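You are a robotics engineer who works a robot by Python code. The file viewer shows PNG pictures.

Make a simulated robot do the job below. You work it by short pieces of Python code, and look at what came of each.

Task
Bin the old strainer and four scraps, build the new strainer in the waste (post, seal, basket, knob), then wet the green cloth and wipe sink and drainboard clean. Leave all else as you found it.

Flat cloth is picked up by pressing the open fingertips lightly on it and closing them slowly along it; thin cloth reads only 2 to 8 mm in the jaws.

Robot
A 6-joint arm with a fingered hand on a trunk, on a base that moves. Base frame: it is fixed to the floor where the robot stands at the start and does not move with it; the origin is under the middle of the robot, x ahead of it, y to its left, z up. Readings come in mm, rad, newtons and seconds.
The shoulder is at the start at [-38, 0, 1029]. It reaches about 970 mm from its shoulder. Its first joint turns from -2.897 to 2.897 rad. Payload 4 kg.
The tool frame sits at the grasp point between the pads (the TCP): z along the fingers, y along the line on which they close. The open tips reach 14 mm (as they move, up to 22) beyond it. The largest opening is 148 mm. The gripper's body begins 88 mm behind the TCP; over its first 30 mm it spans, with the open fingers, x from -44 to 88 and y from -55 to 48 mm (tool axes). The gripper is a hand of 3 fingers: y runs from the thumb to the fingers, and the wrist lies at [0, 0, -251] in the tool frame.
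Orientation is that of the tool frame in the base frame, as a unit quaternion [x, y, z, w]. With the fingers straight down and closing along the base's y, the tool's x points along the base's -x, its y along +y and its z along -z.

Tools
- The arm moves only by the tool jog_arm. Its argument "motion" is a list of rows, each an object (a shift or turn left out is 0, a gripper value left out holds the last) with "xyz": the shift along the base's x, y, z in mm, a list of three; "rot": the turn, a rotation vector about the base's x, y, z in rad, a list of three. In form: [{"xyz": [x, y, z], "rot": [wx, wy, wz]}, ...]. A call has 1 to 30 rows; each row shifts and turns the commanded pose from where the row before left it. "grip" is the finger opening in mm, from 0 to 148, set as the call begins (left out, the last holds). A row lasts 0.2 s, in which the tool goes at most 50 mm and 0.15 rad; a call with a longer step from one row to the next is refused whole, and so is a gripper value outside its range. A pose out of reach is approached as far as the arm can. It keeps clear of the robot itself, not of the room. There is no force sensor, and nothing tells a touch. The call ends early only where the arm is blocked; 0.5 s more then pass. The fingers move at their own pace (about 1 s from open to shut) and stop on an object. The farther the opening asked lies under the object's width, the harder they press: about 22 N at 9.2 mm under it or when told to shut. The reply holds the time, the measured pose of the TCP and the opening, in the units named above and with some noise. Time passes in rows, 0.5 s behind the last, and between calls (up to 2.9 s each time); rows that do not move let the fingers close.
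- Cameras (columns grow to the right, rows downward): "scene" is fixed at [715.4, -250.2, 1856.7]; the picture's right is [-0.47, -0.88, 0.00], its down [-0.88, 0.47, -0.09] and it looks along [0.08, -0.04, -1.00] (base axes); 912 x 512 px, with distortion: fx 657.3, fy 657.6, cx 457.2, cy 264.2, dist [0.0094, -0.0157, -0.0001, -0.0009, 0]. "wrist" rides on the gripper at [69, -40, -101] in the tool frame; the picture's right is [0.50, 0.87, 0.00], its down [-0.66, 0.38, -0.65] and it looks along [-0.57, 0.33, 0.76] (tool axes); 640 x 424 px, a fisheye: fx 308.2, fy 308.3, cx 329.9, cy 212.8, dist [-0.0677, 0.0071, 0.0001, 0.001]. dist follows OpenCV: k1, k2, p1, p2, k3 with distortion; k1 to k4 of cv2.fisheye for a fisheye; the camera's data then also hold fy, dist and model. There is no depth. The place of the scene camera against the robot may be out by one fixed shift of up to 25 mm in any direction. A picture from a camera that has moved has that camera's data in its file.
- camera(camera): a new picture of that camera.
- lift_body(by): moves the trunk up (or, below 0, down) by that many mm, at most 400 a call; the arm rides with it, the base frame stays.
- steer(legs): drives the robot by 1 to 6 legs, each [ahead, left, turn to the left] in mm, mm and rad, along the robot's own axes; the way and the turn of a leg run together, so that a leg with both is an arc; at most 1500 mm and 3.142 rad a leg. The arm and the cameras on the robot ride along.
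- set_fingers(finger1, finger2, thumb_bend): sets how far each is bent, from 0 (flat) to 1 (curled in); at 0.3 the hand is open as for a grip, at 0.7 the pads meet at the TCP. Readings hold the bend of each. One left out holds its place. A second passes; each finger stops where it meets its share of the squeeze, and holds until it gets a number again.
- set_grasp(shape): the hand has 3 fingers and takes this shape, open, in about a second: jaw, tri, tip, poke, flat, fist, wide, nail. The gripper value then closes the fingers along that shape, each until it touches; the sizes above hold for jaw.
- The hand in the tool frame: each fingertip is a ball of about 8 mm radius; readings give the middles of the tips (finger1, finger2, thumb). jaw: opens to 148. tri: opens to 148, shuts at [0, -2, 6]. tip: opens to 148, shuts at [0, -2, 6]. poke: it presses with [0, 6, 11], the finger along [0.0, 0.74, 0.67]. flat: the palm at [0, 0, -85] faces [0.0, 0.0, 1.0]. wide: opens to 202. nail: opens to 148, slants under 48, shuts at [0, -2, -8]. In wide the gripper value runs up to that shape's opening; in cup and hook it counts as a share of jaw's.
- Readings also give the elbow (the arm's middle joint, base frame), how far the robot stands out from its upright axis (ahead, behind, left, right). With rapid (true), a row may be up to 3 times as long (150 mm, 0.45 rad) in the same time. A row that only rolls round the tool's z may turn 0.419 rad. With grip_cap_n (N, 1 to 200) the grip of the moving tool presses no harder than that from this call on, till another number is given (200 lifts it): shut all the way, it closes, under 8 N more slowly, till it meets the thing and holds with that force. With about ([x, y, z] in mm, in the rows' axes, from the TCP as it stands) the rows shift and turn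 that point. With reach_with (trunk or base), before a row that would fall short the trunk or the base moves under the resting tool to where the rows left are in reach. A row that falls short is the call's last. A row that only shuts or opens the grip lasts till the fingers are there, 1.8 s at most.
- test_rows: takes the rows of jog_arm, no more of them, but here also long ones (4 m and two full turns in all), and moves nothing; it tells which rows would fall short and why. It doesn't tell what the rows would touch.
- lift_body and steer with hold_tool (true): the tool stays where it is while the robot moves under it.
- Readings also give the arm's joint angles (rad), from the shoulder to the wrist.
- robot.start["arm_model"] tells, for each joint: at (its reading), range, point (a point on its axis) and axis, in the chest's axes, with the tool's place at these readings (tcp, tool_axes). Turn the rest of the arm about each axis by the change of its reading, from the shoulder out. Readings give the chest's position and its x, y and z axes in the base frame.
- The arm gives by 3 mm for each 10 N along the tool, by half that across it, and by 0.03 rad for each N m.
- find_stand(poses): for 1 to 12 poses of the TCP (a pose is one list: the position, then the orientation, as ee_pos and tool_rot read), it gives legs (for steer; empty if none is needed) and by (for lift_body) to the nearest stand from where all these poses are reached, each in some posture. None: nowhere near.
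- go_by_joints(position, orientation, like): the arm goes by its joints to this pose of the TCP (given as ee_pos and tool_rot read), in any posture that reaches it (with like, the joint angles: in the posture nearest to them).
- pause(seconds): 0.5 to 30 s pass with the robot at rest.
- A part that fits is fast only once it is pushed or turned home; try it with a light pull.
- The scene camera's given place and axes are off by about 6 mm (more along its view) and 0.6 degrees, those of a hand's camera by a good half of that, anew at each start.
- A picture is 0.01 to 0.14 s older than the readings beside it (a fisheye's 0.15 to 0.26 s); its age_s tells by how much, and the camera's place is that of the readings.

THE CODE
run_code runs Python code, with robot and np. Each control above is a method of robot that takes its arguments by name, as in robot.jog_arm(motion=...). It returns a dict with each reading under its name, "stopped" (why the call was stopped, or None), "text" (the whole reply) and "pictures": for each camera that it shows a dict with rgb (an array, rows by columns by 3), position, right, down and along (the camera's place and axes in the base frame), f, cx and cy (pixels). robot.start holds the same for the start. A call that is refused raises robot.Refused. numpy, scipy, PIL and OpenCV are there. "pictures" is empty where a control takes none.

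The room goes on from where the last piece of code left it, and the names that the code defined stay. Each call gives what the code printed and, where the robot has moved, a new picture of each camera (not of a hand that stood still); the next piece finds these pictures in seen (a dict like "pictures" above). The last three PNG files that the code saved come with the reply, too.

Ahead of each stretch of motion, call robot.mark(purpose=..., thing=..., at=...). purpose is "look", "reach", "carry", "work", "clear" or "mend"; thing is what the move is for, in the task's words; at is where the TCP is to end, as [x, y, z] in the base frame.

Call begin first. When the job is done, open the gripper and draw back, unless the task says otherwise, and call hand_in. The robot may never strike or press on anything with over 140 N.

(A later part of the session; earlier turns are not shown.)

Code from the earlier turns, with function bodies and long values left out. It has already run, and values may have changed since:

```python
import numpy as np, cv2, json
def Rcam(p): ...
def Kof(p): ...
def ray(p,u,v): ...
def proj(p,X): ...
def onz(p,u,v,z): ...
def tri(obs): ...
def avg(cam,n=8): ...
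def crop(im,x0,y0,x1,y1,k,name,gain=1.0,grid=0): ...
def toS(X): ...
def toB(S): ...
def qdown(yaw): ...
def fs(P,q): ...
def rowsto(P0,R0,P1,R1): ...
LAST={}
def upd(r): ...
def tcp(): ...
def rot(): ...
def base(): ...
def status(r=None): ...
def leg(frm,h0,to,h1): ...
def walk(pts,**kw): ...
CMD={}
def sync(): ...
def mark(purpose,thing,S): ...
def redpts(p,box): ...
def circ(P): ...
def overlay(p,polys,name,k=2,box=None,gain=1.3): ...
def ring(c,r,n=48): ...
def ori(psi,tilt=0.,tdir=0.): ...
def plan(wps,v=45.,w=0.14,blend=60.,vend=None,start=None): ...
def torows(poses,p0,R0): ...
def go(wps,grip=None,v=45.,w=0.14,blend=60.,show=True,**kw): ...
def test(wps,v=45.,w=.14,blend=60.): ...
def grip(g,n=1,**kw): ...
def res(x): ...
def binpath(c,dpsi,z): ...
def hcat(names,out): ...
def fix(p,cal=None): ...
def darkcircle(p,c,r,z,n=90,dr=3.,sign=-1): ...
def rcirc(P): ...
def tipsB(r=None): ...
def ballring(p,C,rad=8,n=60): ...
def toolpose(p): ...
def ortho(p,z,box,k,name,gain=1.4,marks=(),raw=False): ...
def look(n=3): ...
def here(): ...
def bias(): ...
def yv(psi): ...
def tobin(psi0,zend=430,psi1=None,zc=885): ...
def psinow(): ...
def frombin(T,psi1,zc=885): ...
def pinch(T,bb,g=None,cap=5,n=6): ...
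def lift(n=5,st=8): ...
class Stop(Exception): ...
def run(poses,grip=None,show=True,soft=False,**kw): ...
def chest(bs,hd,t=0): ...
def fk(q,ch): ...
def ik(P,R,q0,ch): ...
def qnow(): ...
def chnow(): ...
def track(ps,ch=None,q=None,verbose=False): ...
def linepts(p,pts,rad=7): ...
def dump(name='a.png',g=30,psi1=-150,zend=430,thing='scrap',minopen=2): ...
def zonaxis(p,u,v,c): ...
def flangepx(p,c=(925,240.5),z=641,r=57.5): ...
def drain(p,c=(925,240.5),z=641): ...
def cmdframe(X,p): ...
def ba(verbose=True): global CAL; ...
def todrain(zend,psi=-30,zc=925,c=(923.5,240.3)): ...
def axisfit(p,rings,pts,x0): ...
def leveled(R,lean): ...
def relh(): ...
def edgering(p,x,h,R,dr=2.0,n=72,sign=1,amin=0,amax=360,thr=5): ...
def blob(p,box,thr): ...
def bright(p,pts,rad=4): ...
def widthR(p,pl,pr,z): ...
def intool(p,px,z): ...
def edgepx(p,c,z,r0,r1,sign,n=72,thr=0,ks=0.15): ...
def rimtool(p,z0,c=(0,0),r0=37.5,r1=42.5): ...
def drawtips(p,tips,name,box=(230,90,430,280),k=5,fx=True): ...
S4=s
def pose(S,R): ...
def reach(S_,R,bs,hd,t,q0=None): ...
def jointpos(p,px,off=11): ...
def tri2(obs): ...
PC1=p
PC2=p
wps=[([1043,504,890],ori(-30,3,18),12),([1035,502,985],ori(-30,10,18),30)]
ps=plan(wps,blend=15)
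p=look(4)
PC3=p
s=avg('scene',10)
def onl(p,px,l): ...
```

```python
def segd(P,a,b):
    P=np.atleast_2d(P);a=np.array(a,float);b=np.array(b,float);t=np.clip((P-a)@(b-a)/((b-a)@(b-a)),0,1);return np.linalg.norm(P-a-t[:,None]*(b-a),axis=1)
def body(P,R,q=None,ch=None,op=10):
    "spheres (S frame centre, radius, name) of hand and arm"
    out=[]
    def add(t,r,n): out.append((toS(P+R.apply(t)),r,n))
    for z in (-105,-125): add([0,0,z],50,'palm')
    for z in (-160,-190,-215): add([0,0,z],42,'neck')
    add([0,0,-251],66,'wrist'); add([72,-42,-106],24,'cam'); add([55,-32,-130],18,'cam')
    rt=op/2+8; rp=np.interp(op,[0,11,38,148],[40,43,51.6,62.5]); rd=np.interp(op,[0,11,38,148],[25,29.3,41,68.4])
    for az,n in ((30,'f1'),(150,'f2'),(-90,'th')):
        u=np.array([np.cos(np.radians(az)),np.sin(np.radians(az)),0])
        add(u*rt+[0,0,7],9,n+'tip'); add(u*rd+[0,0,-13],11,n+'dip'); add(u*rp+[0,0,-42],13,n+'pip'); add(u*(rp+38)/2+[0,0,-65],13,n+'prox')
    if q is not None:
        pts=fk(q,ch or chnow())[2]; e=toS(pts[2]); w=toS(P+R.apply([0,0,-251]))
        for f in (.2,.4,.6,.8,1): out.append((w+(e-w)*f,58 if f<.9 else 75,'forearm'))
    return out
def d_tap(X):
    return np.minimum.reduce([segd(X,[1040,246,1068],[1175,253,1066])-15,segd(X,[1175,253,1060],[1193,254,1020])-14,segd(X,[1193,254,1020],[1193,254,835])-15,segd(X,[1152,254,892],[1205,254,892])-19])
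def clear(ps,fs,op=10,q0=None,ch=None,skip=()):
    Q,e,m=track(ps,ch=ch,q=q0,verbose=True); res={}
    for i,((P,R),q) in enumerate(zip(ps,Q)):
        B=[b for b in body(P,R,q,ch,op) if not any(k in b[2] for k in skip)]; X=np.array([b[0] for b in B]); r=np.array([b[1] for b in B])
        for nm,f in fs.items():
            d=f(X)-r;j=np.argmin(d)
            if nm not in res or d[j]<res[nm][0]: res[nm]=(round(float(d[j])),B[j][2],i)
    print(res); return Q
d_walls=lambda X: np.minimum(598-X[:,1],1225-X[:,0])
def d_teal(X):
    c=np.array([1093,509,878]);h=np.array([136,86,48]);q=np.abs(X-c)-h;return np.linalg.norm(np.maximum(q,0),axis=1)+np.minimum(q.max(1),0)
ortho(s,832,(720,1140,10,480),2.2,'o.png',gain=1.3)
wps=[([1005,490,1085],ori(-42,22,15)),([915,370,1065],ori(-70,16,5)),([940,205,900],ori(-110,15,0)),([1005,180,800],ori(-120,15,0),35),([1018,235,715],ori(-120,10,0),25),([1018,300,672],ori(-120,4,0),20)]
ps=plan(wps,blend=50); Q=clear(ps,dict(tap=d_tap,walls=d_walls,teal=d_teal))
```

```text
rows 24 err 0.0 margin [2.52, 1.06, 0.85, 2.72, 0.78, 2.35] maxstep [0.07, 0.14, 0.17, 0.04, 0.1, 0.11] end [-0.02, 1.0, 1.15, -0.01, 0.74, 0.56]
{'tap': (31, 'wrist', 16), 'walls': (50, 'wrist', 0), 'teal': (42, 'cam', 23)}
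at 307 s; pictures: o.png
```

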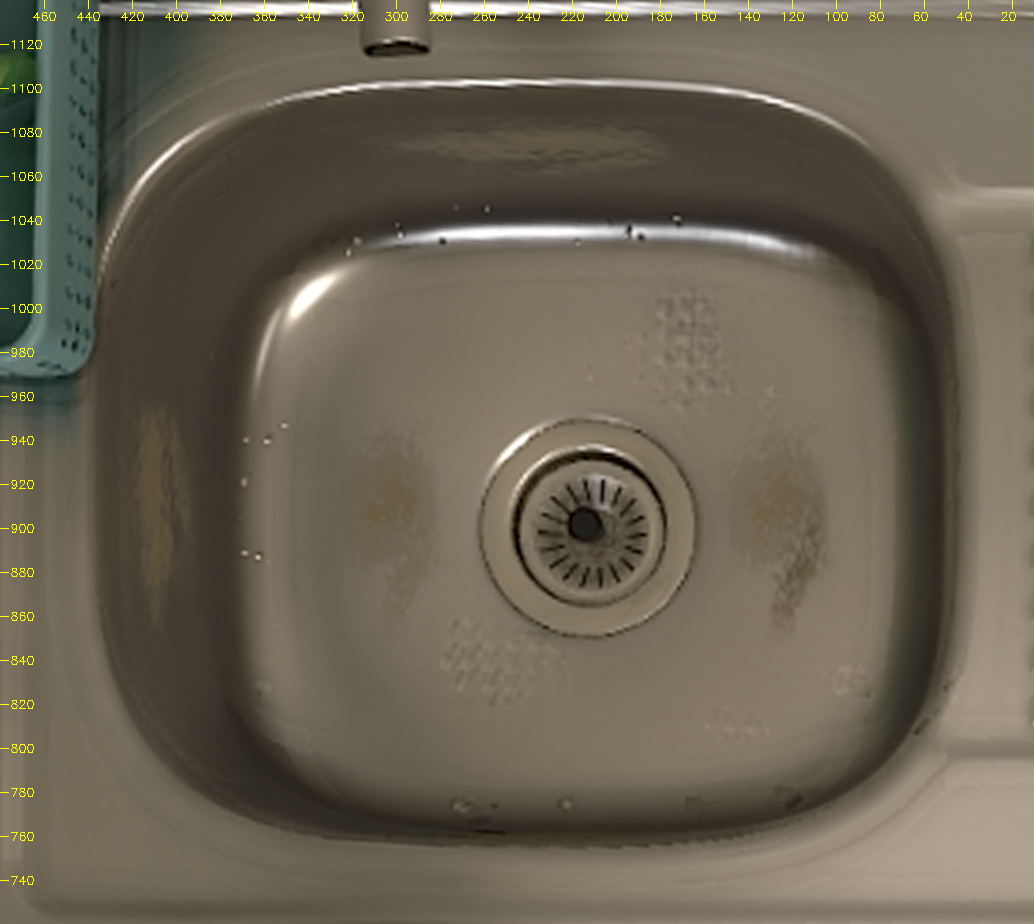

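```python
BC=np.array([927.,240.3]); NS=3.9
def half(z): return np.array([166.,186.])+(np.clip(z,680,825)-680)/145*np.array([5.,7.])
def d_bowl(X):
    out=[]
    for x in np.atleast_2d(X):
        h=half(x[2]); u=np.abs(x[:2]-BC)+1e-6; f=((u/h)**NS).sum()**(1/NS); g=np.linalg.norm((u/h)**(NS-1)/h)/f**(NS-1); dw=(1-f)/g
        if dw<0: out.append(max(x[2]-835,dw))
        elif x[2]>835: out.append(np.hypot(dw,x[2]-835))
        else:
            dz=x[2]-647; r=35
            out.append(r-np.hypot(r-dw,r-dz) if (dw<r and dz<r) else min(dw,dz))
    return np.array(out)
Q=clear(ps,dict(bowl=d_bowl),skip=('tip',))
mark('carry','green cloth',[1018,300,672])
run(ps+[ps[-1]])
print(LAST['fingertips'])
```

```text
rows 24 err 0.0 margin [2.52, 1.06, 0.85, 2.72, 0.78, 2.35] maxstep [0.07, 0.14, 0.17, 0.04, 0.1, 0.11] end [-0.02, 1.0, 1.15, -0.01, 0.74, 0.56]
{'bowl': (20, 'cam', 23)}
t 311.6 stop None tcpS [1019.7  300.9  671.8] psi -119.8 zaxis [  66.   -2. -998.] open 4.1 baseS [399.6 280.4] h 0.4 q [-0.024, 1.004, 0.0, 1.131, -0.014, 0.752, 0.56]
   err [ 1.7  0.9 -0.2] rows 25
[[11.7, 3.9, 6.4], [-5.4, 8.2, 6.1], [-0.8, -8.8, 6.1]]
at 312 s; pictures: scene, wrist
```

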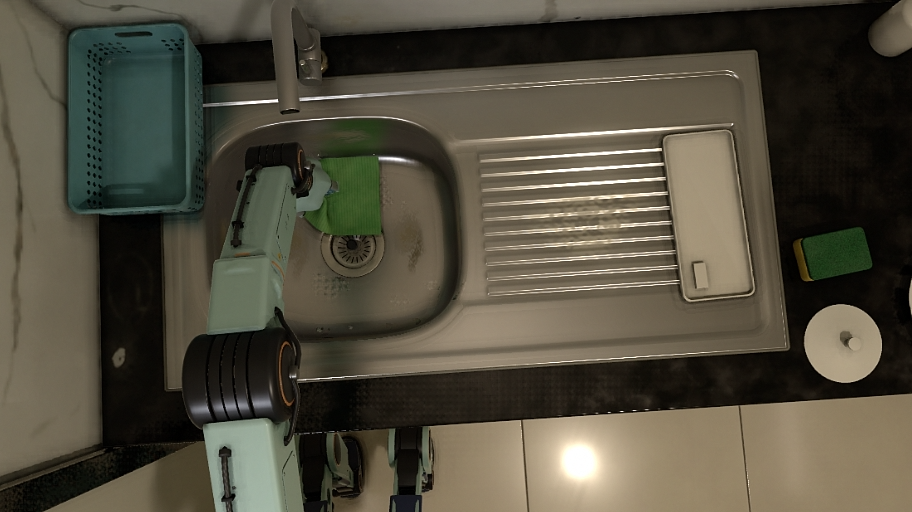

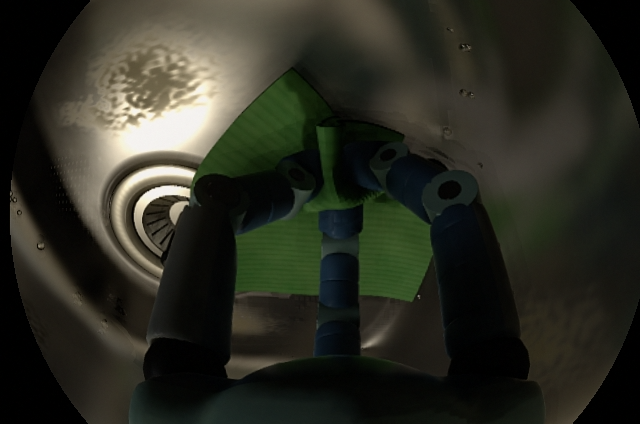

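```python
d_stream=lambda X: segd(X,[1048,247,1050],[1048,247,650])-6
d_spout=lambda X: np.minimum.reduce([segd(X,[1040,246,1068],[1175,253,1066])-15,segd(X,[1175,253,1060],[1193,254,1020])-14,segd(X,[1193,254,1020],[1193,254,835])-15])
LEV=np.array([1149.,253.9,937.])
def leverpose(psi,tl,az,dx=(0,0,0)):
    R=ori(psi,tl,az); return LEV+np.array(dx)-toS(R.apply([0,-1,6])),R
for psi,tl,az in ((-55,62,-55),(-235,62,-55),(-60,65,-60),(-240,65,-60),(-70,68,-70),(-250,68,-70)):
    Pl,Rl=leverpose(psi,tl,az); back=toS(Rl.apply([0,0,-1]))
    wps=[([1000,305,740],ori(-120,12,0)),([1000,335,880],ori((-120+psi)/2,30,az/2)),(Pl+back*70,Rl),(Pl,Rl)]
    ps=plan(wps,blend=50); print('==',psi,tl,az)
    Q=clear(ps,dict(spout=d_spout,walls=d_walls,teal=d_teal,bowl=d_bowl),op=30,skip=('tip',))
    for dx in ((0,0,0),(-23,0,-6),(0,-33,-13),(0,33,-13)):
        B=body(toB(Pl+dx),Rl,op=6);X=np.array([b[0] for b in B]);r=np.array([b[1] for b in B])
        print('  ',dx,[(round(float((f(X)-r).min())),B[int(np.argmin(f(X)-r))][2]) for f in (d_spout,d_stream,d_teal)])
```

```text
== -55 62 -55
rows 16 err 0.0 margin [2.54, 1.15, 0.91, 1.57, 0.87, 2.26] maxstep [0.06, 0.14, 0.18, 0.15, 0.12, 0.07] end [-0.24, 0.89, 0.94, -1.28, 1.07, 0.27]
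{'spout': (5, 'f2dip', 15), 'walls': (47, 'wrist', 13), 'teal': (-9, 'cam', 3), 'bowl': (19, 'cam', 2)}
   (0, 0, 0) [(12, 'f2dip'), (28, 'thpip'), (53, 'palm')]
   (-23, 0, -6) [(34, 'f2dip'), (8, 'thpip'), (49, 'palm')]
   (0, -33, -13) [(13, 'f2pip'), (14, 'thprox'), (54, 'wrist')]
   (0, 33, -13) [(24, 'f2tip'), (48, 'thpip'), (19, 'cam')]
== -235 62 -55
rows 20 err 0.0 margin [2.54, 1.15, 0.91, 1.57, 0.87, -0.48] maxstep [0.06, 0.14, 0.17, 0.16, 0.12, 0.26] end [-0.24, 0.88, 0.96, -1.28, 1.07, 3.42]
{'spout': (16, 'thdip', 19), 'walls': (45, 'thdip', 19), 'teal': (-4, 'cam', 5), 'bowl': (20, 'cam', 1)}
   (0, 0, 0) [(12, 'thtip'), (41, 'palm'), (54, 'palm')]
   (-23, 0, -6) [(35, 'thtip'), (29, 'f1prox'), (50, 'palm')]
   (0, -33, -13) [(6, 'thdip'), (13, 'palm'), (54, 'wrist')]
   (0, 33, -13) [(28, 'thtip'), (65, 'f1pip'), (23, 'palm')]
== -60 65 -60
rows 16 err 0.0 margin [2.52, 1.08, 0.76, 1.57, 0.75, 2.21] maxstep [0.06, 0.14, 0.18, 0.16, 0.14, 0.08] end [-0.25, 0.98, 0.8, -1.29, 1.19, 0.27]
{'spout': (5, 'f2dip', 15), 'walls': (27, 'wrist', 13), 'teal': (-11, 'cam', 3), 'bowl': (19, 'cam', 2)}
   (0, 0, 0) [(11, 'f2dip'), (31, 'thpip'), (43, 'cam')]
   (-23, 0, -6) [(33, 'f2dip'), (13, 'thpip'), (39, 'palm')]
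   (0, -33, -13) [(11, 'f2pip'), (18, 'thprox'), (41, 'wrist')]
   (0, 33, -13) [(24, 'f2tip'), (53, 'thpip'), (7, 'cam')]
== -240 65 -60
rows 20 err 0.0 margin [2.52, 1.09, 0.78, 1.57, 0.75, -0.49] maxstep [0.06, 0.14, 0.18, 0.16, 0.12, 0.26] end [-0.25, 0.97, 0.82, -1.29, 1.19, 3.42]
{'spout': (13, 'thdip', 19), 'walls': (28, 'wrist', 17), 'teal': (-4, 'cam', 5), 'bowl': (20, 'cam', 1)}
   (0, 0, 0) [(11, 'thtip'), (50, 'palm'), (44, 'palm')]
   (-23, 0, -6) [(34, 'thdip'), (30, 'f1pip'), (40, 'palm')]
   (0, -33, -13) [(4, 'thdip'), (22, 'palm'), (41, 'wrist')]
   (0, 33, -13) [(27, 'thtip'), (67, 'f1pip'), (13, 'palm')]
== -70 68 -70
rows 16 err 6.3 margin [2.5, 0.78, 0.18, 1.61, 0.46, 2.13] maxstep [0.06, 0.2, 0.37, 0.18, 0.15, 0.23] end [-0.27, 1.28, 0.21, -1.25, 1.45, 0.07]
{'spout': (4, 'f2dip', 15), 'walls': (1, 'wrist', 13), 'teal': (-15, 'cam', 13), 'bowl': (19, 'cam', 2)}
   (0, 0, 0) [(10, 'f2dip'), (40, 'thpip'), (25, 'cam')]
   (-23, 0, -6) [(32, 'f2dip'), (24, 'thpip'), (24, 'cam')]
   (0, -33, -13) [(6, 'f2pip'), (29, 'thpip'), (28, 'wrist')]
   (0, 33, -13) [(24, 'f2tip'), (64, 'thpip'), (-9, 'cam')]
== -250 68 -70
rows 21 err 4.8 margin [2.5, 0.78, 0.18, 1.61, 0.48, -0.36] maxstep [0.06, 0.2, 0.39, 0.12, 0.14, 0.26] end [-0.27, 1.28, 0.21, -1.24, 1.45, 3.21]
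{'spout': (7, 'thdip', 20), 'walls': (0, 'wrist', 18), 'teal': (-5, 'cam', 6), 'bowl': (20, 'cam', 1)}
   (0, 0, 0) [(10, 'thdip'), (57, 'f1pip'), (32, 'palm')]
   (-23, 0, -6) [(29, 'thdip'), (36, 'f1pip'), (27, 'palm')]
   (0, -33, -13) [(0, 'thdip'), (40, 'palm'), (28, 'wrist')]
   (0, 33, -13) [(25, 'thtip'), (74, 'f1pip'), (2, 'palm')]
at 312 s; pictures: none, as the robot has not moved
```

```python
Pl,Rl=leverpose(-55,62,-55); back=toS(Rl.apply([0,0,-1]))
wps=[([1008,296,725],ori(-116,10,0),30),([972,285,850],ori(-82,22,-15)),([1045,330,955],ori(-60,48,-45)),(Pl+back*50,Rl,35)]
ps=plan(wps,blend=50)
Q=clear(ps,dict(spout=d_spout,walls=d_walls,teal=d_teal,bowl=d_bowl),op=44,skip=('tip',))
mark('clear','green cloth',[1008,296,725])
grip(44,n=3,grip_cap_n=200)
print(Pl+back*50)
```

```text
rows 15 err 0.0 margin [2.54, 1.12, 0.86, 1.58, 0.88, 2.47] maxstep [0.06, 0.12, 0.18, 0.25, 0.12, 0.17] end [-0.3, 0.81, 1.04, -1.28, 1.13, 0.31]
{'spout': (44, 'f2dip', 14), 'walls': (55, 'wrist', 14), 'teal': (19, 'cam', 12), 'bowl': (24, 'cam', 0)}
open 36.9 [[20.4, 10.9, 4.1], [-19.1, 11.6, 3.6], [0.4, -25.4, 4.8]] [0.62, 0.63, 0.6] None
[1121.5  295.   963.3]
at 313 s; pictures: scene, wrist
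```

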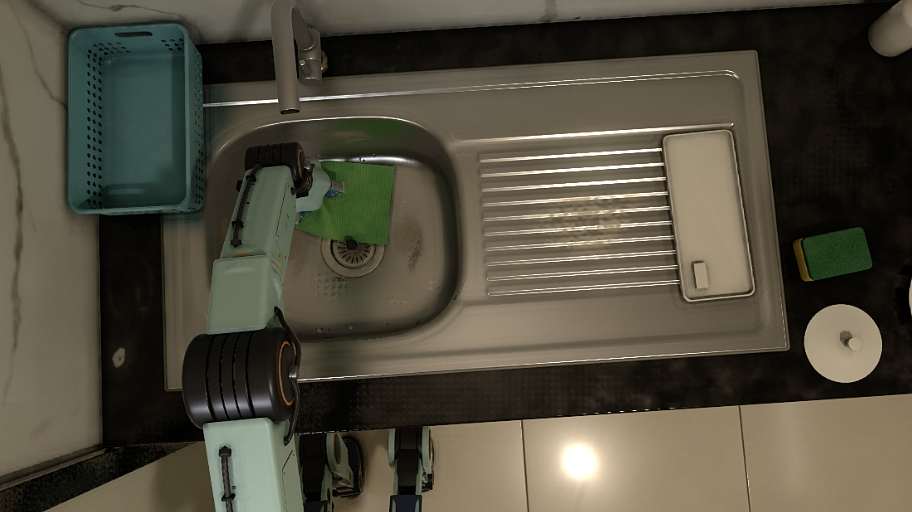

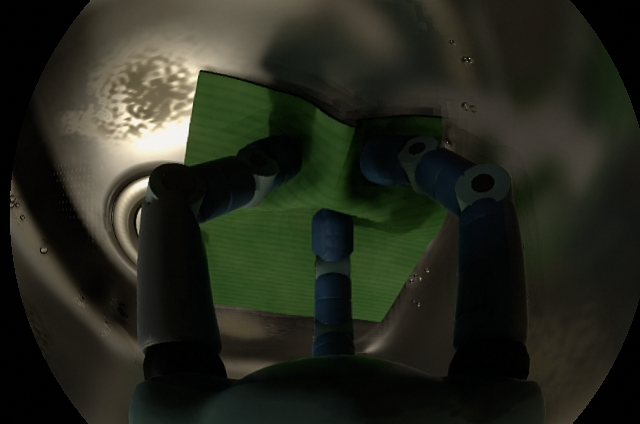

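```python
mark('reach','tap lever',Pl+back*50)
run(ps+[ps[-1]]*2,grip=28)
print(LAST['fingertips'])
p=look(3); PL1=p
crop(p['rgb'],170,40,490,300,3.4,'w.png',gain=1.6,grid=20)
P,R=toolpose(p); print('lever tip px',proj(fix(p),toB([1149.2,253.9,944.1])),'root',proj(fix(p),toB([1148.4,253.7,906.6])))
```

```text
t 316.9 stop None tcpS [1120.5  295.8  962.3] psi -54.9 zaxis [ 507. -722. -470.] open 27.8 baseS [399.6 280.5] h 0.4 q [-0.304, 0.817, 0.0, 1.028, -1.276, 1.131, 0.3]
   err [-0.9  0.8 -1. ] rows 17
[[18.5, 11.4, 6.1], [-18.5, 11.5, 5.6], [-0.2, -20.4, 5.3]]
lever tip px [[324.7 140.6]] root [[352.8  83.3]]
at 317 s; pictures: scene, wrist, w.png
```

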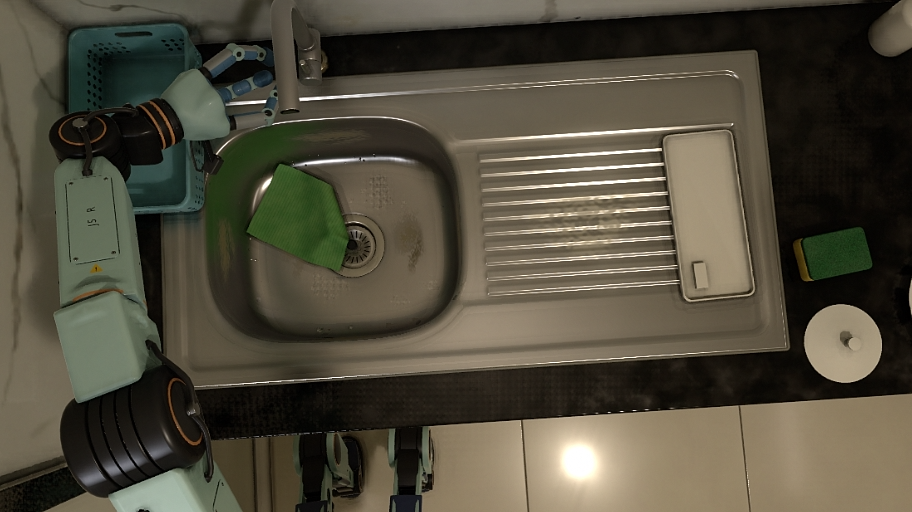

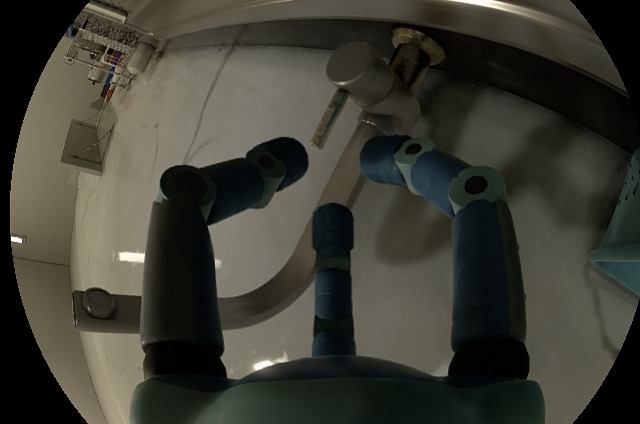

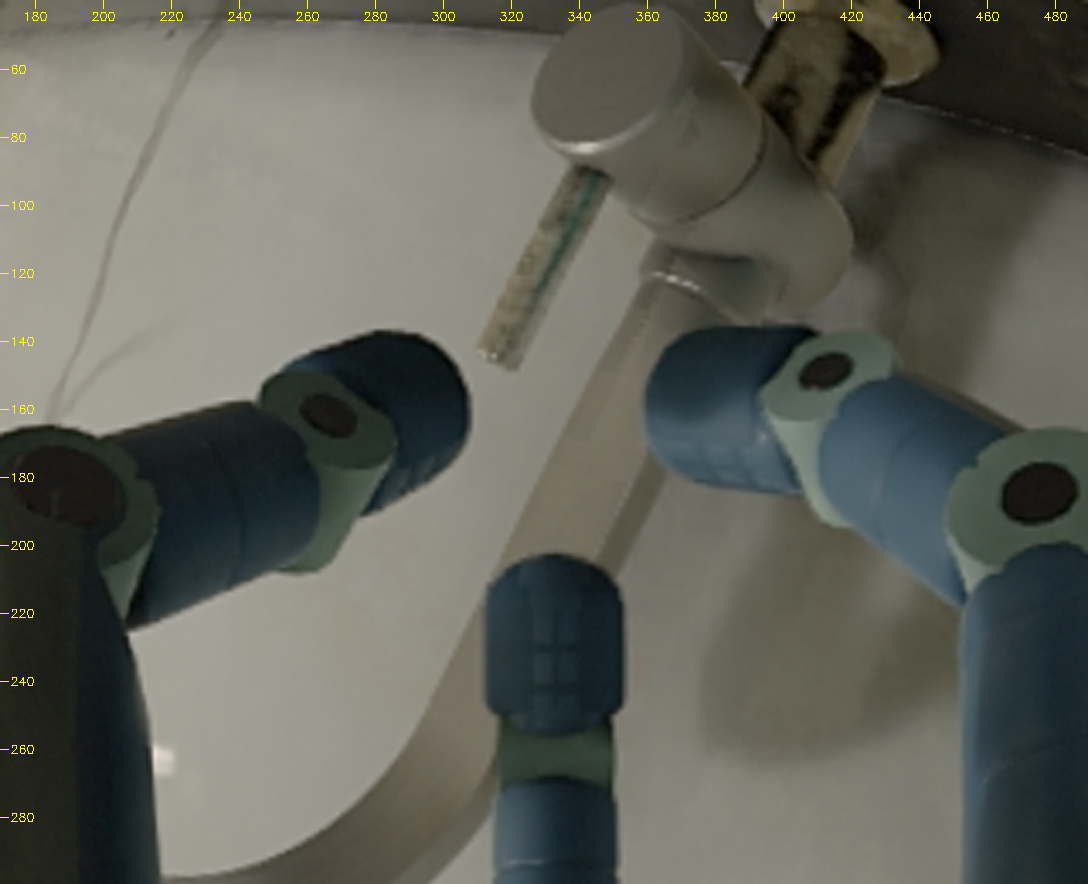

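```python
s=avg('scene',6)
print(tri2([(PL1,(316,145.5)),(S4,(301.7,61.5))]),tri2([(PL1,(316,145.5)),(PC3,(86.5,254)),(PC2,(48,346)),(S4,(301.7,61.5))]))
print('face',tri2([(PL1,(348,63)),(S4,(310,81.5))]))
print('aerator',tri2([(PL1,(97,302)),(PC1,(66,368))]),tri2([(PL1,(73,310)),(S4,(289.5,111))]))
F=fix(PL1); o=F['position']; d=ray(F,316,145.5); X0=toB([1149.2,253.9,944.1]); X=o+d*np.dot(X0-o,d); print(toS(X)); P,R=toolpose(PL1); print(R.inv().apply(X-P), toS(P)-toS(CMD['p']))
ortho(s,648,(840,1100,180,440),3.5,'o.png',gain=1.3)
```

```text
(array([1146.7,  252.5,  949. ]), [0.5, 0.5]) (array([1148.1,  253.7,  945.9]), [3.7, 2.1, 1.8, 0.3])
face (array([1137.7,  252.8,  898.5]), [0.3, 0.3])
aerator (array([1049.4,  246.5, 1060.2]), [1.0, 1.0]) (array([1035.7,  245.3, 1069.1]), [0.0, 0.0])
[1147.1  251.5  948.7]
[-9.5 -5.1 51. ] [ 1.3 -0.   0.9]
at 317 s; pictures: o.png
```

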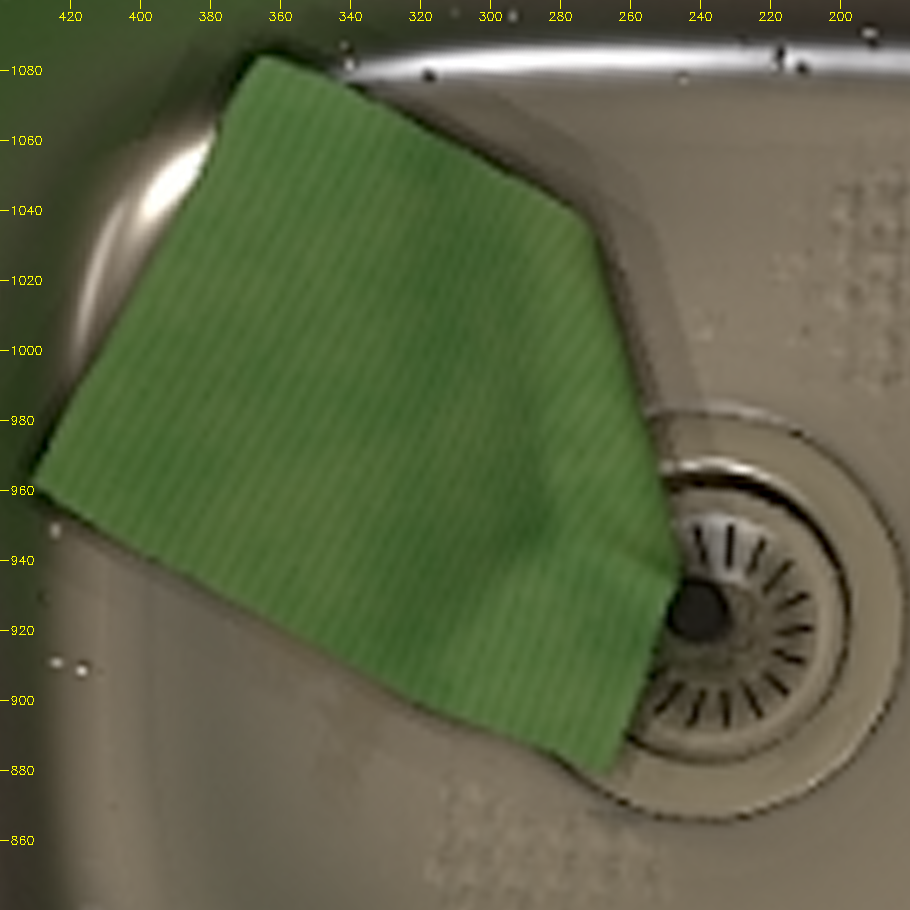

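```python
G=np.array([1147,251.8,938.8]); T=G-toS(Rl.apply([-2,-2.5,10]))-np.array([1.0,0,0.7]); print(T)
mark('reach','tap lever',T)
ps=plan([(T+back*20,Rl,14),(T,Rl,8)],blend=3); clear(ps,dict(spout=d_spout),op=28)
run(ps+[ps[-1]]*2)
print(LAST['fingertips'])
p=look(3); PL2=p
crop(p['rgb'],220,60,470,270,4.4,'w.png',gain=1.6,grid=20)
s=avg('scene',6); crop(s['rgb'],250,20,350,125,8,'s.png',gain=1.4,grid=10)
```

```text
[1142.4  261.2  941. ]
rows 6 err 0.0 margin [2.57, 1.18, 0.93, 1.58, 0.89, 2.7] maxstep [0.02, 0.02, 0.01, 0.0, 0.02, 0.01] end [-0.24, 0.88, 0.97, -1.29, 1.08, 0.28]
{'spout': (9, 'f2tip', 5)}
t 318.8 stop None tcpS [1143.9  261.8  941.6] psi -55.0 zaxis [ 506. -723. -470.] open 28.2 baseS [399.6 280.5] h 0.4 q [-0.243, 0.883, 0.0, 0.958, -1.283, 1.075, 0.278]
   err [1.5 0.6 0.6] rows 8
[[18.5, 11.4, 6.1], [-18.5, 11.5, 5.6], [-0.2, -20.4, 5.3]]
at 319 s; pictures: scene, wrist, w.png, s.png
```

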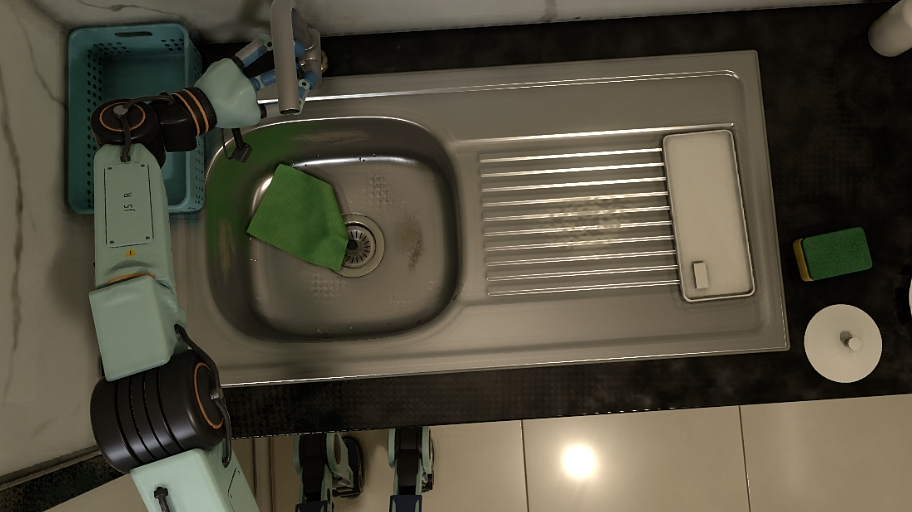

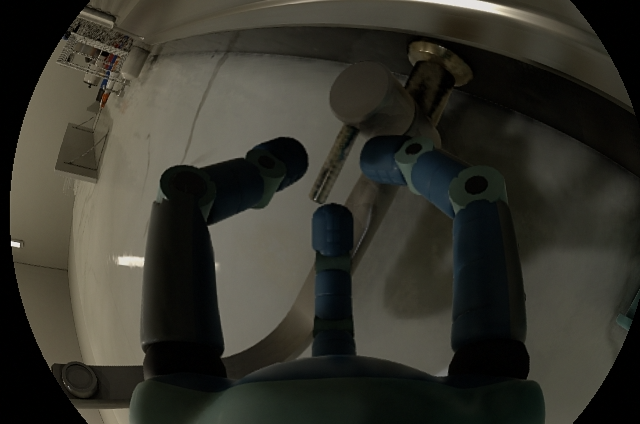

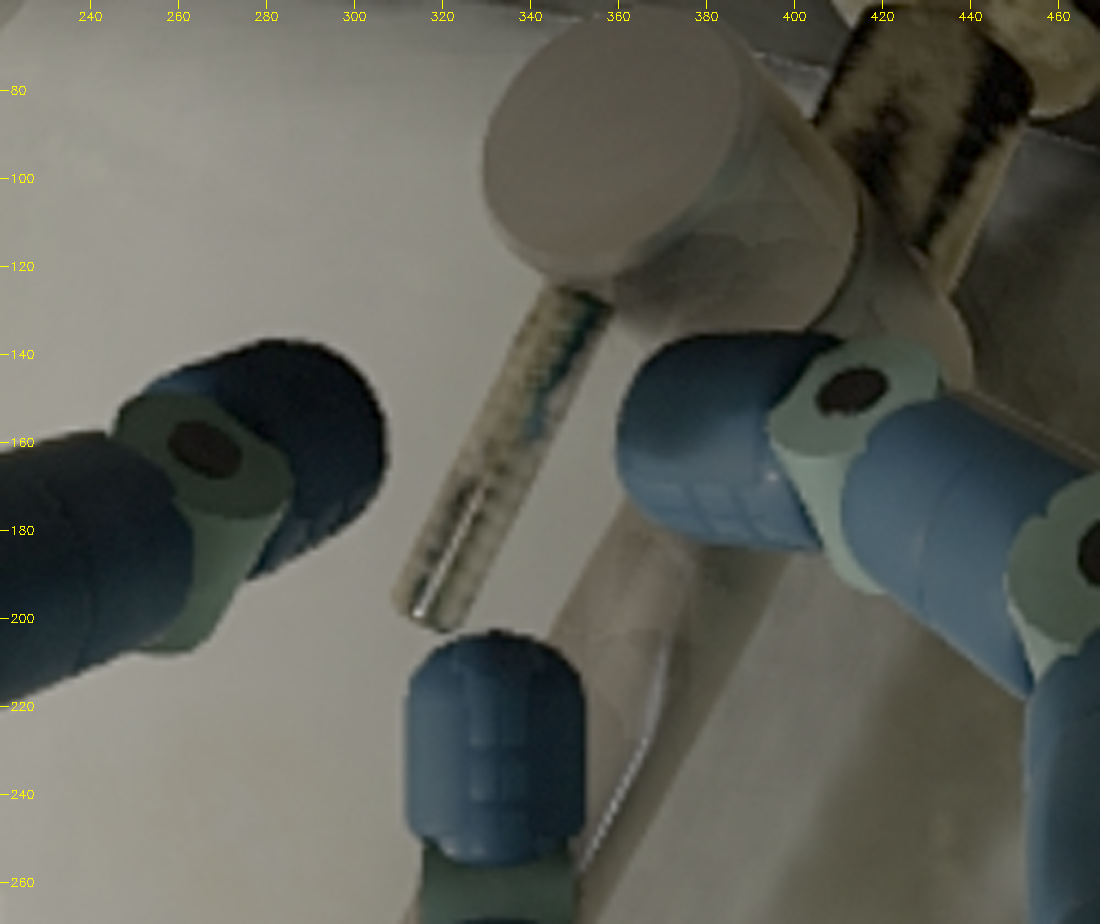

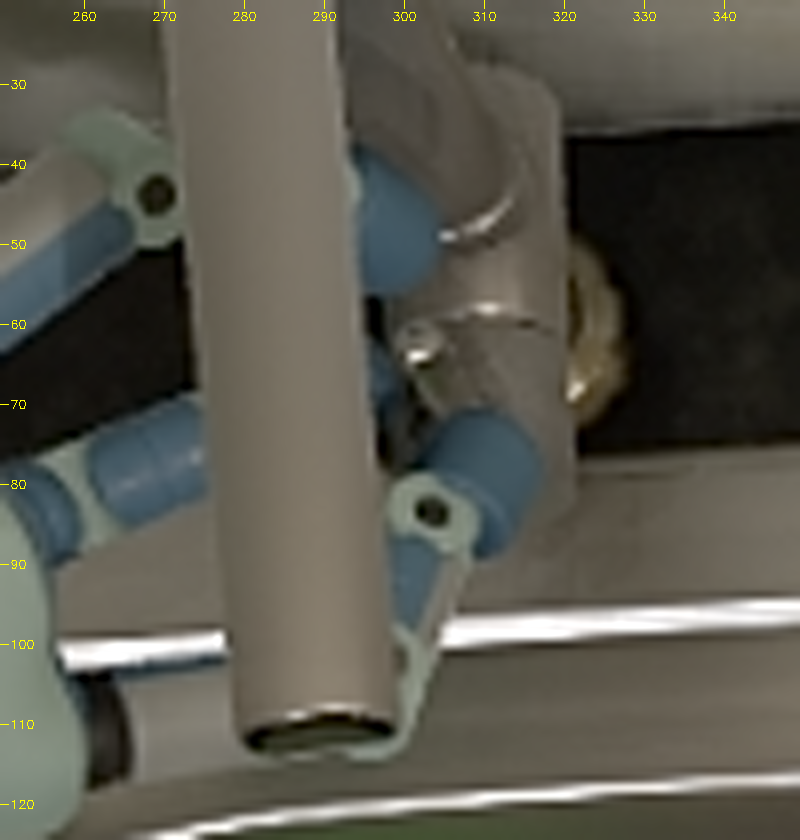

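```python
grip(0,n=3,grip_cap_n=10)
p0=look(2); PL3=p0
mark('work','tap lever',T+[-5,0,-1])
run([(toB(T+[-2.5,0,-.5]),Rl),(toB(T+[-5,0,-1]),Rl),(toB(T+[-5,0,-1]),Rl),(toB(T+[-5,0,-1]),Rl)])
print(LAST['fingertips'])
p=look(2); PL4=p
crop(p0['rgb'],250,50,470,250,4,'w0.png',gain=1.7,grid=20);crop(p['rgb'],250,50,470,250,4,'w.png',gain=1.7,grid=20)
print(toS(toolpose(p)[0]-toolpose(p0)[0]))
```

```text
open 8.4 [[5.2, 5.2, 4.1], [-7.0, 6.1, 3.9], [-0.3, -11.6, 6.1]] [0.71, 0.7, 0.67] None
t 321.5 stop None tcpS [1139.3  262.4  941.1] psi -54.8 zaxis [ 509. -723. -467.] open 6.9 baseS [399.7 280.5] h 0.4 q [-0.244, 0.862, 0.0, 1.0, -1.297, 1.068, 0.304]
   err [1.8 1.1 1.1] rows 4
[[5.4, 4.6, 4.3], [-7.2, 7.5, 5.2], [-0.2, -7.0, 4.0]]
[-4.6 -0.4  0.5]
at 322 s; pictures: scene, wrist, w0.png, w.png
```

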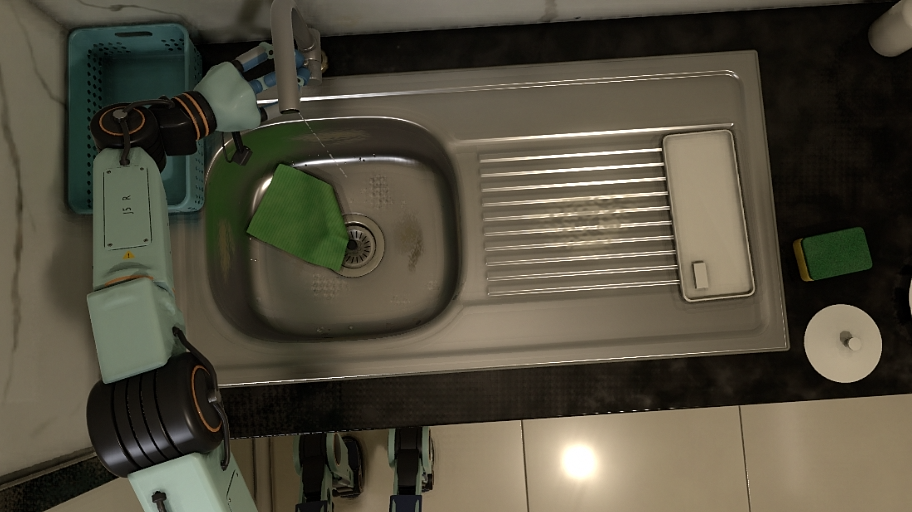

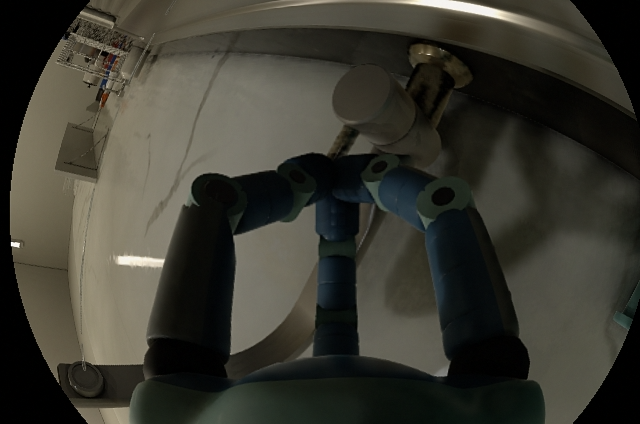

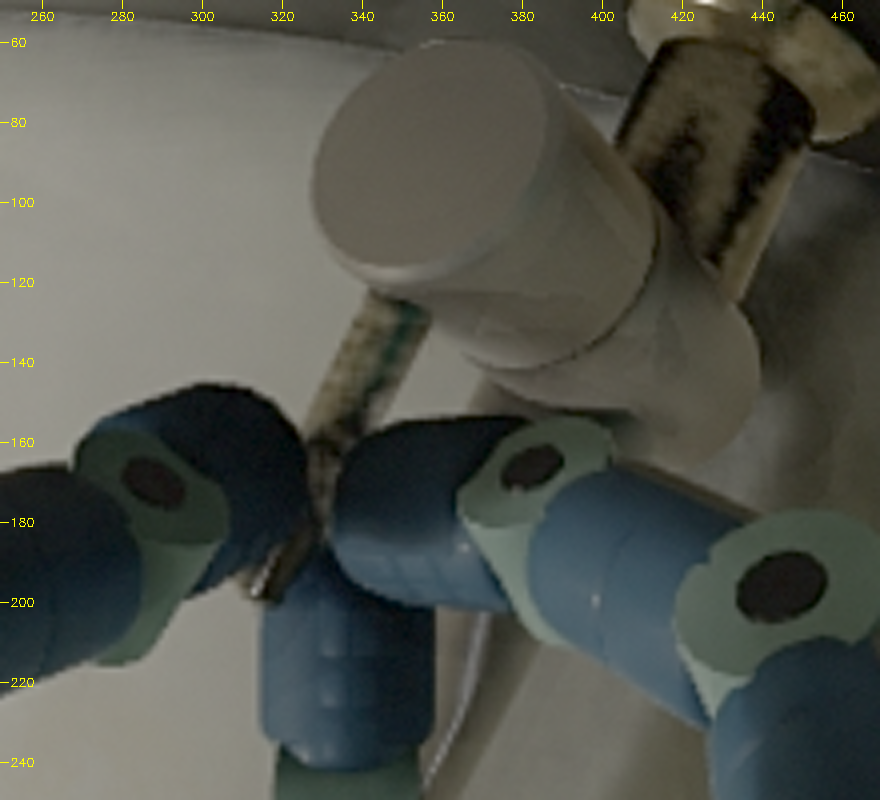

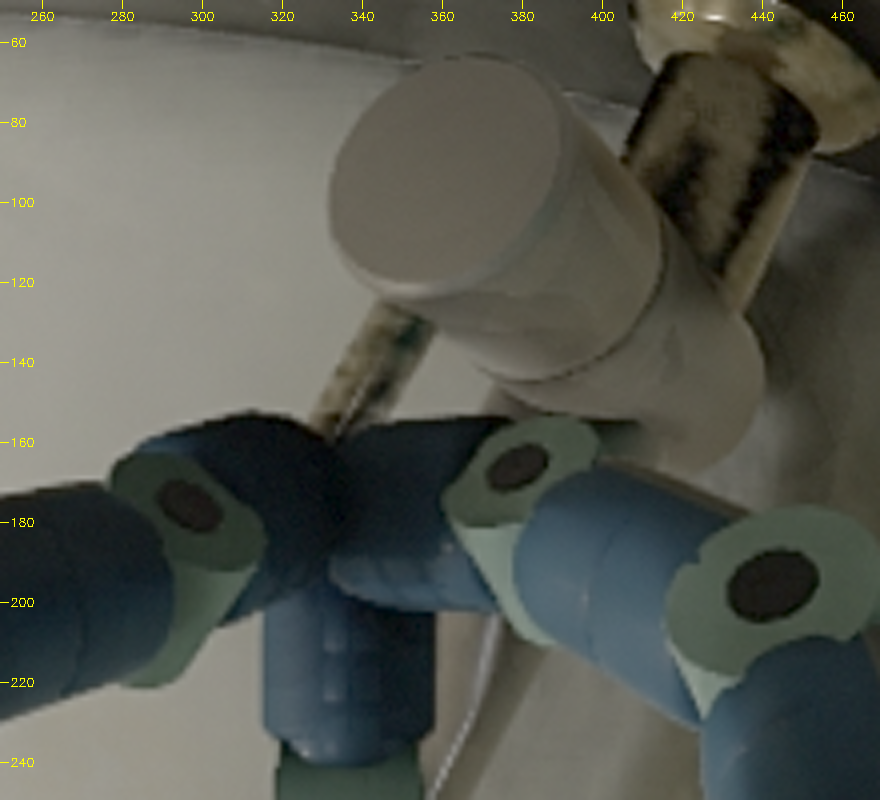

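```python
s=avg('scene',8); crop(s['rgb'],270,30,370,200,6,'s.png',gain=1.4,grid=10)
p=look(3); crop(p['rgb'],280,90,420,230,7,'w.png',gain=2.0,grid=10)
print(toS(onz(fix(s),346,178,647)))
```

```text
[1049.2  244.6  647. ]
at 327 s; pictures: s.png, w.png
```

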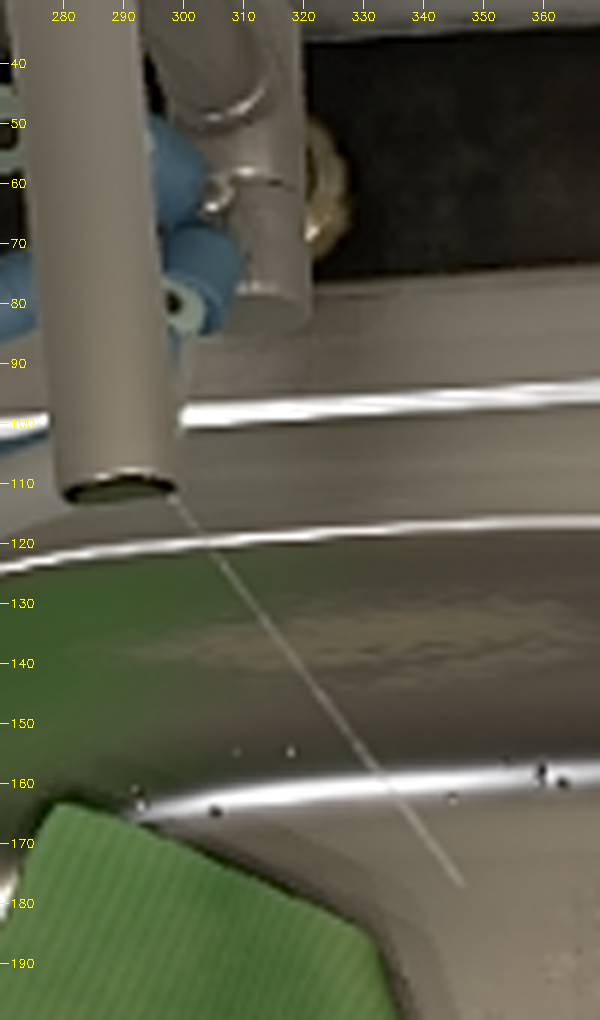

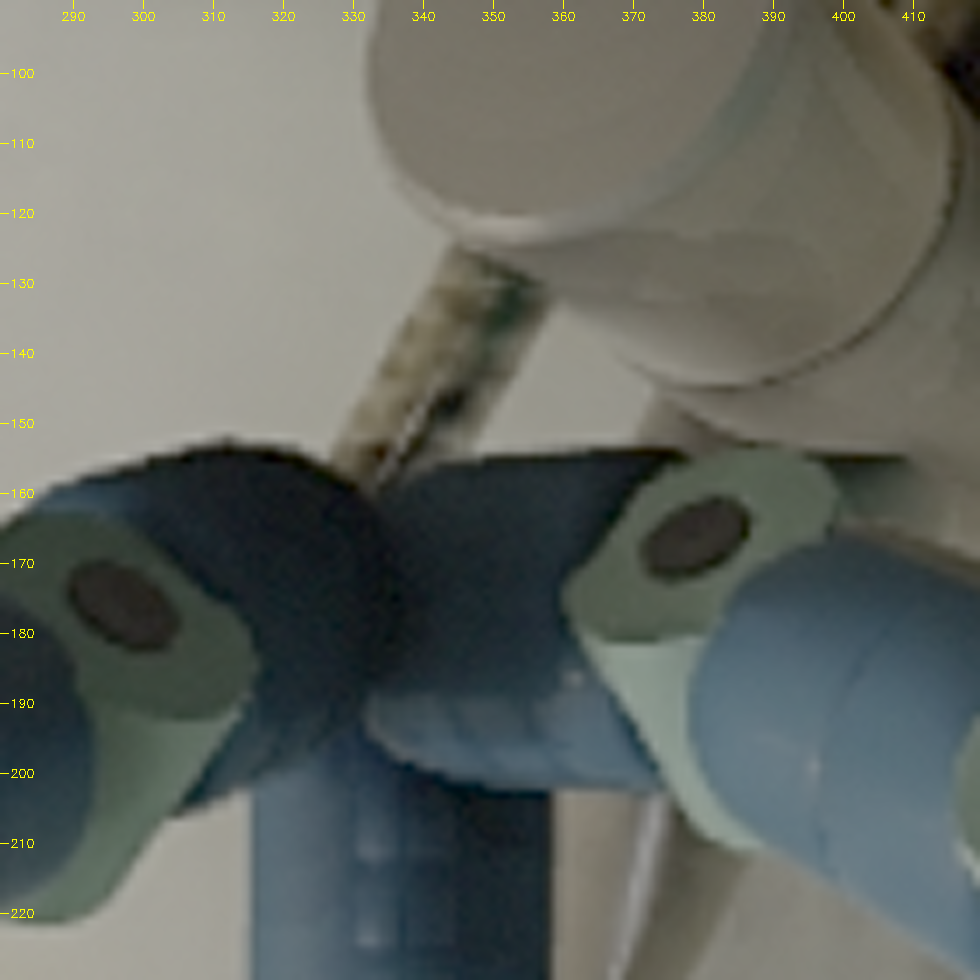

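```python
d_cap=lambda X: segd(X,[1152,252.8,898],[1205,252.8,898])-17
c=toS(CMD['p']); print(c)
ps=plan([(c+[1.5,-9,-1],Rl,6),(c+[2,-19,-4],Rl,6)],blend=3)
clear(ps,dict(spout=d_spout,cap=d_cap,stream=d_stream),op=4)
mark('work','tap lever',c+[2,-19,-4])
run(ps+[ps[-1]])
print(LAST['fingertips'])
s=robot.camera(camera='scene')['pictures']['scene']; crop(s['rgb'],270,30,400,260,4,'s.png',gain=1.4,grid=10)
```

```text
[1137.4  261.2  940. ]
rows 5 err 0.0 margin [2.62, 1.2, 0.97, 1.55, 0.94, 2.69] maxstep [0.01, 0.0, 0.01, 0.0, 0.01, 0.0] end [-0.21, 0.85, 1.03, -1.31, 1.04, 0.31]
{'spout': (17, 'f2dip', 3), 'cap': (4, 'f1tip', 4), 'stream': (14, 'thprox', 4)}
t 328.6 stop None tcpS [1138.3  242.9  935.8] psi -55.0 zaxis [ 507. -723. -469.] open 0.0 baseS [399.6 280.5] h 0.4 q [-0.216, 0.857, 0.0, 1.023, -1.307, 1.04, 0.312]
   err [-1.2  0.7 -0.2] rows 6
[[4.1, 4.3, 5.3], [-6.9, 4.4, 5.0], [-0.9, -6.8, 6.4]]
at 329 s; pictures: scene, wrist, s.png
```

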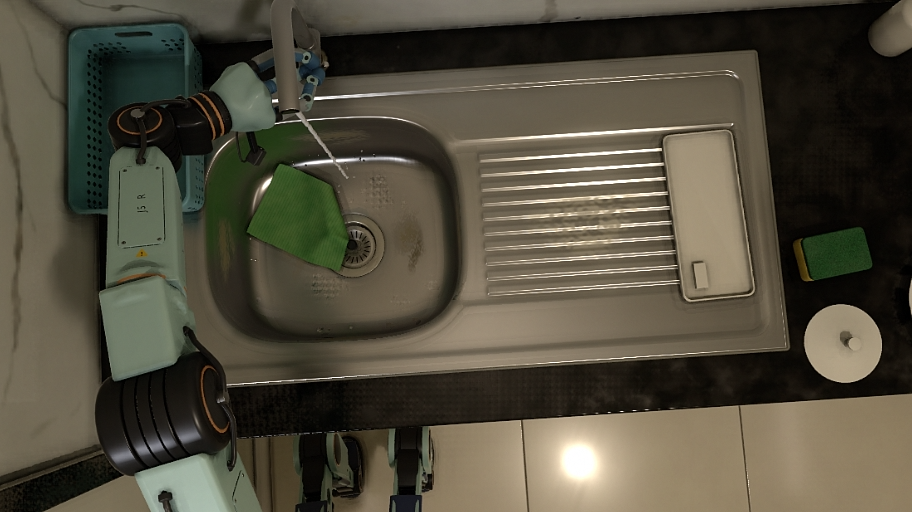

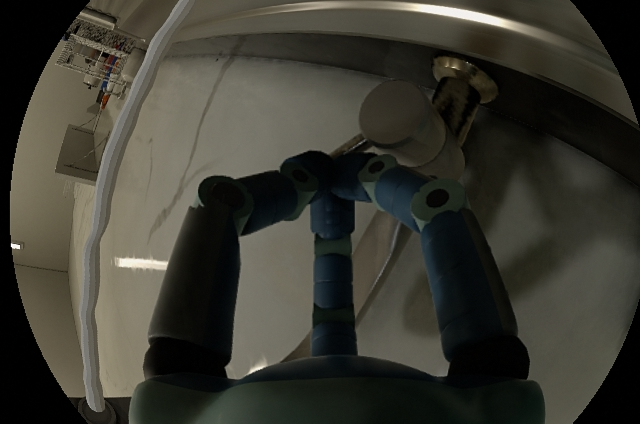

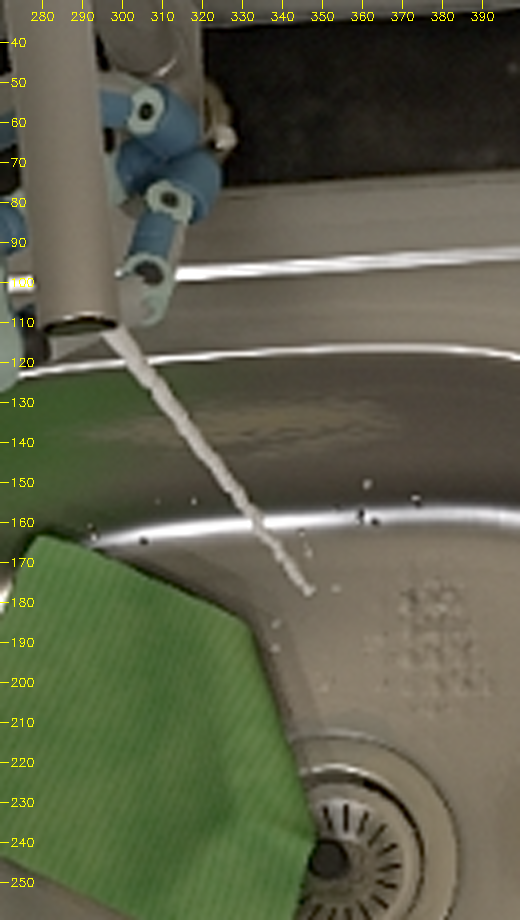

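```python
c=toS(CMD['p'])
w1=[(c+back*45+[-4,0,0],Rl,30)]
wps=w1+[([1045,335,945],ori(-52,46,-45)),([975,330,850],ori(-38,18,-15)),([978,327,740],ori(-30,3,0)),([983,325,682],ori(-30),25)]
ps=plan(wps,blend=40)
Q=clear(ps,dict(spout=d_spout,stream=d_stream,teal=d_teal,bowl=d_bowl),op=78,skip=('tip',))
Q=clear(ps[2:],dict(spout=d_spout,stream=d_stream,teal=d_teal,bowl=d_bowl,cap=d_cap),op=78,q0=Q[1])
print([np.round(toS(x[0])).tolist() for x in ps[:4]])
```

```text
rows 14 err 0.0 margin [2.55, 1.12, 0.94, 1.55, 0.92, 2.03] maxstep [0.05, 0.13, 0.14, 0.25, 0.11, 0.28] end [-0.06, 0.94, 1.25, -0.02, 0.77, -0.97]
{'spout': (11, 'f2dip', 0), 'stream': (-3, 'thpip', 0), 'teal': (12, 'f1pip', 4), 'bowl': (37, 'f1dip', 13)}
rows 12 err 0.0 margin [2.55, 1.12, 0.94, 1.64, 1.0, 2.03] maxstep [0.05, 0.13, 0.13, 0.25, 0.11, 0.28] end [-0.06, 0.94, 1.25, -0.02, 0.77, -0.97]
{'spout': (53, 'wrist', 8), 'stream': (5, 'thtip', 0), 'teal': (12, 'f1pip', 2), 'bowl': (19, 'f1tip', 11), 'cap': (72, 'f1tip', 0)}
[[1130.0, 253.0, 943.0], [1112.0, 274.0, 954.0], [1084.0, 300.0, 952.0], [1056.0, 323.0, 944.0]]
at 329 s; pictures: none, as the robot has not moved
```

```python
mark('reach','green cloth',[983,325,682])
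run(ps[:6],grip=0,show=False)
run(ps[6:]+[ps[-1]]*2,grip=78,grip_cap_n=200)
print(LAST['fingertips'])
s=robot.camera(camera='scene')['pictures']['scene']; crop(s['rgb'],280,20,360,110,8,'s.png',gain=1.4,grid=10); SLEV=s
```

```text
t 332.6 stop None tcpS [981.5 324.2 680.8] psi -29.9 zaxis [    0.     2. -1000.] open 78.1 baseS [399.6 280.5] h 0.4 q [-0.061, 0.937, 0.0, 1.253, -0.016, 0.764, -0.97]
   err [-1.5 -0.8 -1.2] rows 10
[[40.9, 23.5, 6.1], [-39.6, 22.8, 5.8], [-0.1, -47.2, 5.9]]
at 333 s; pictures: scene, wrist, s.png
```

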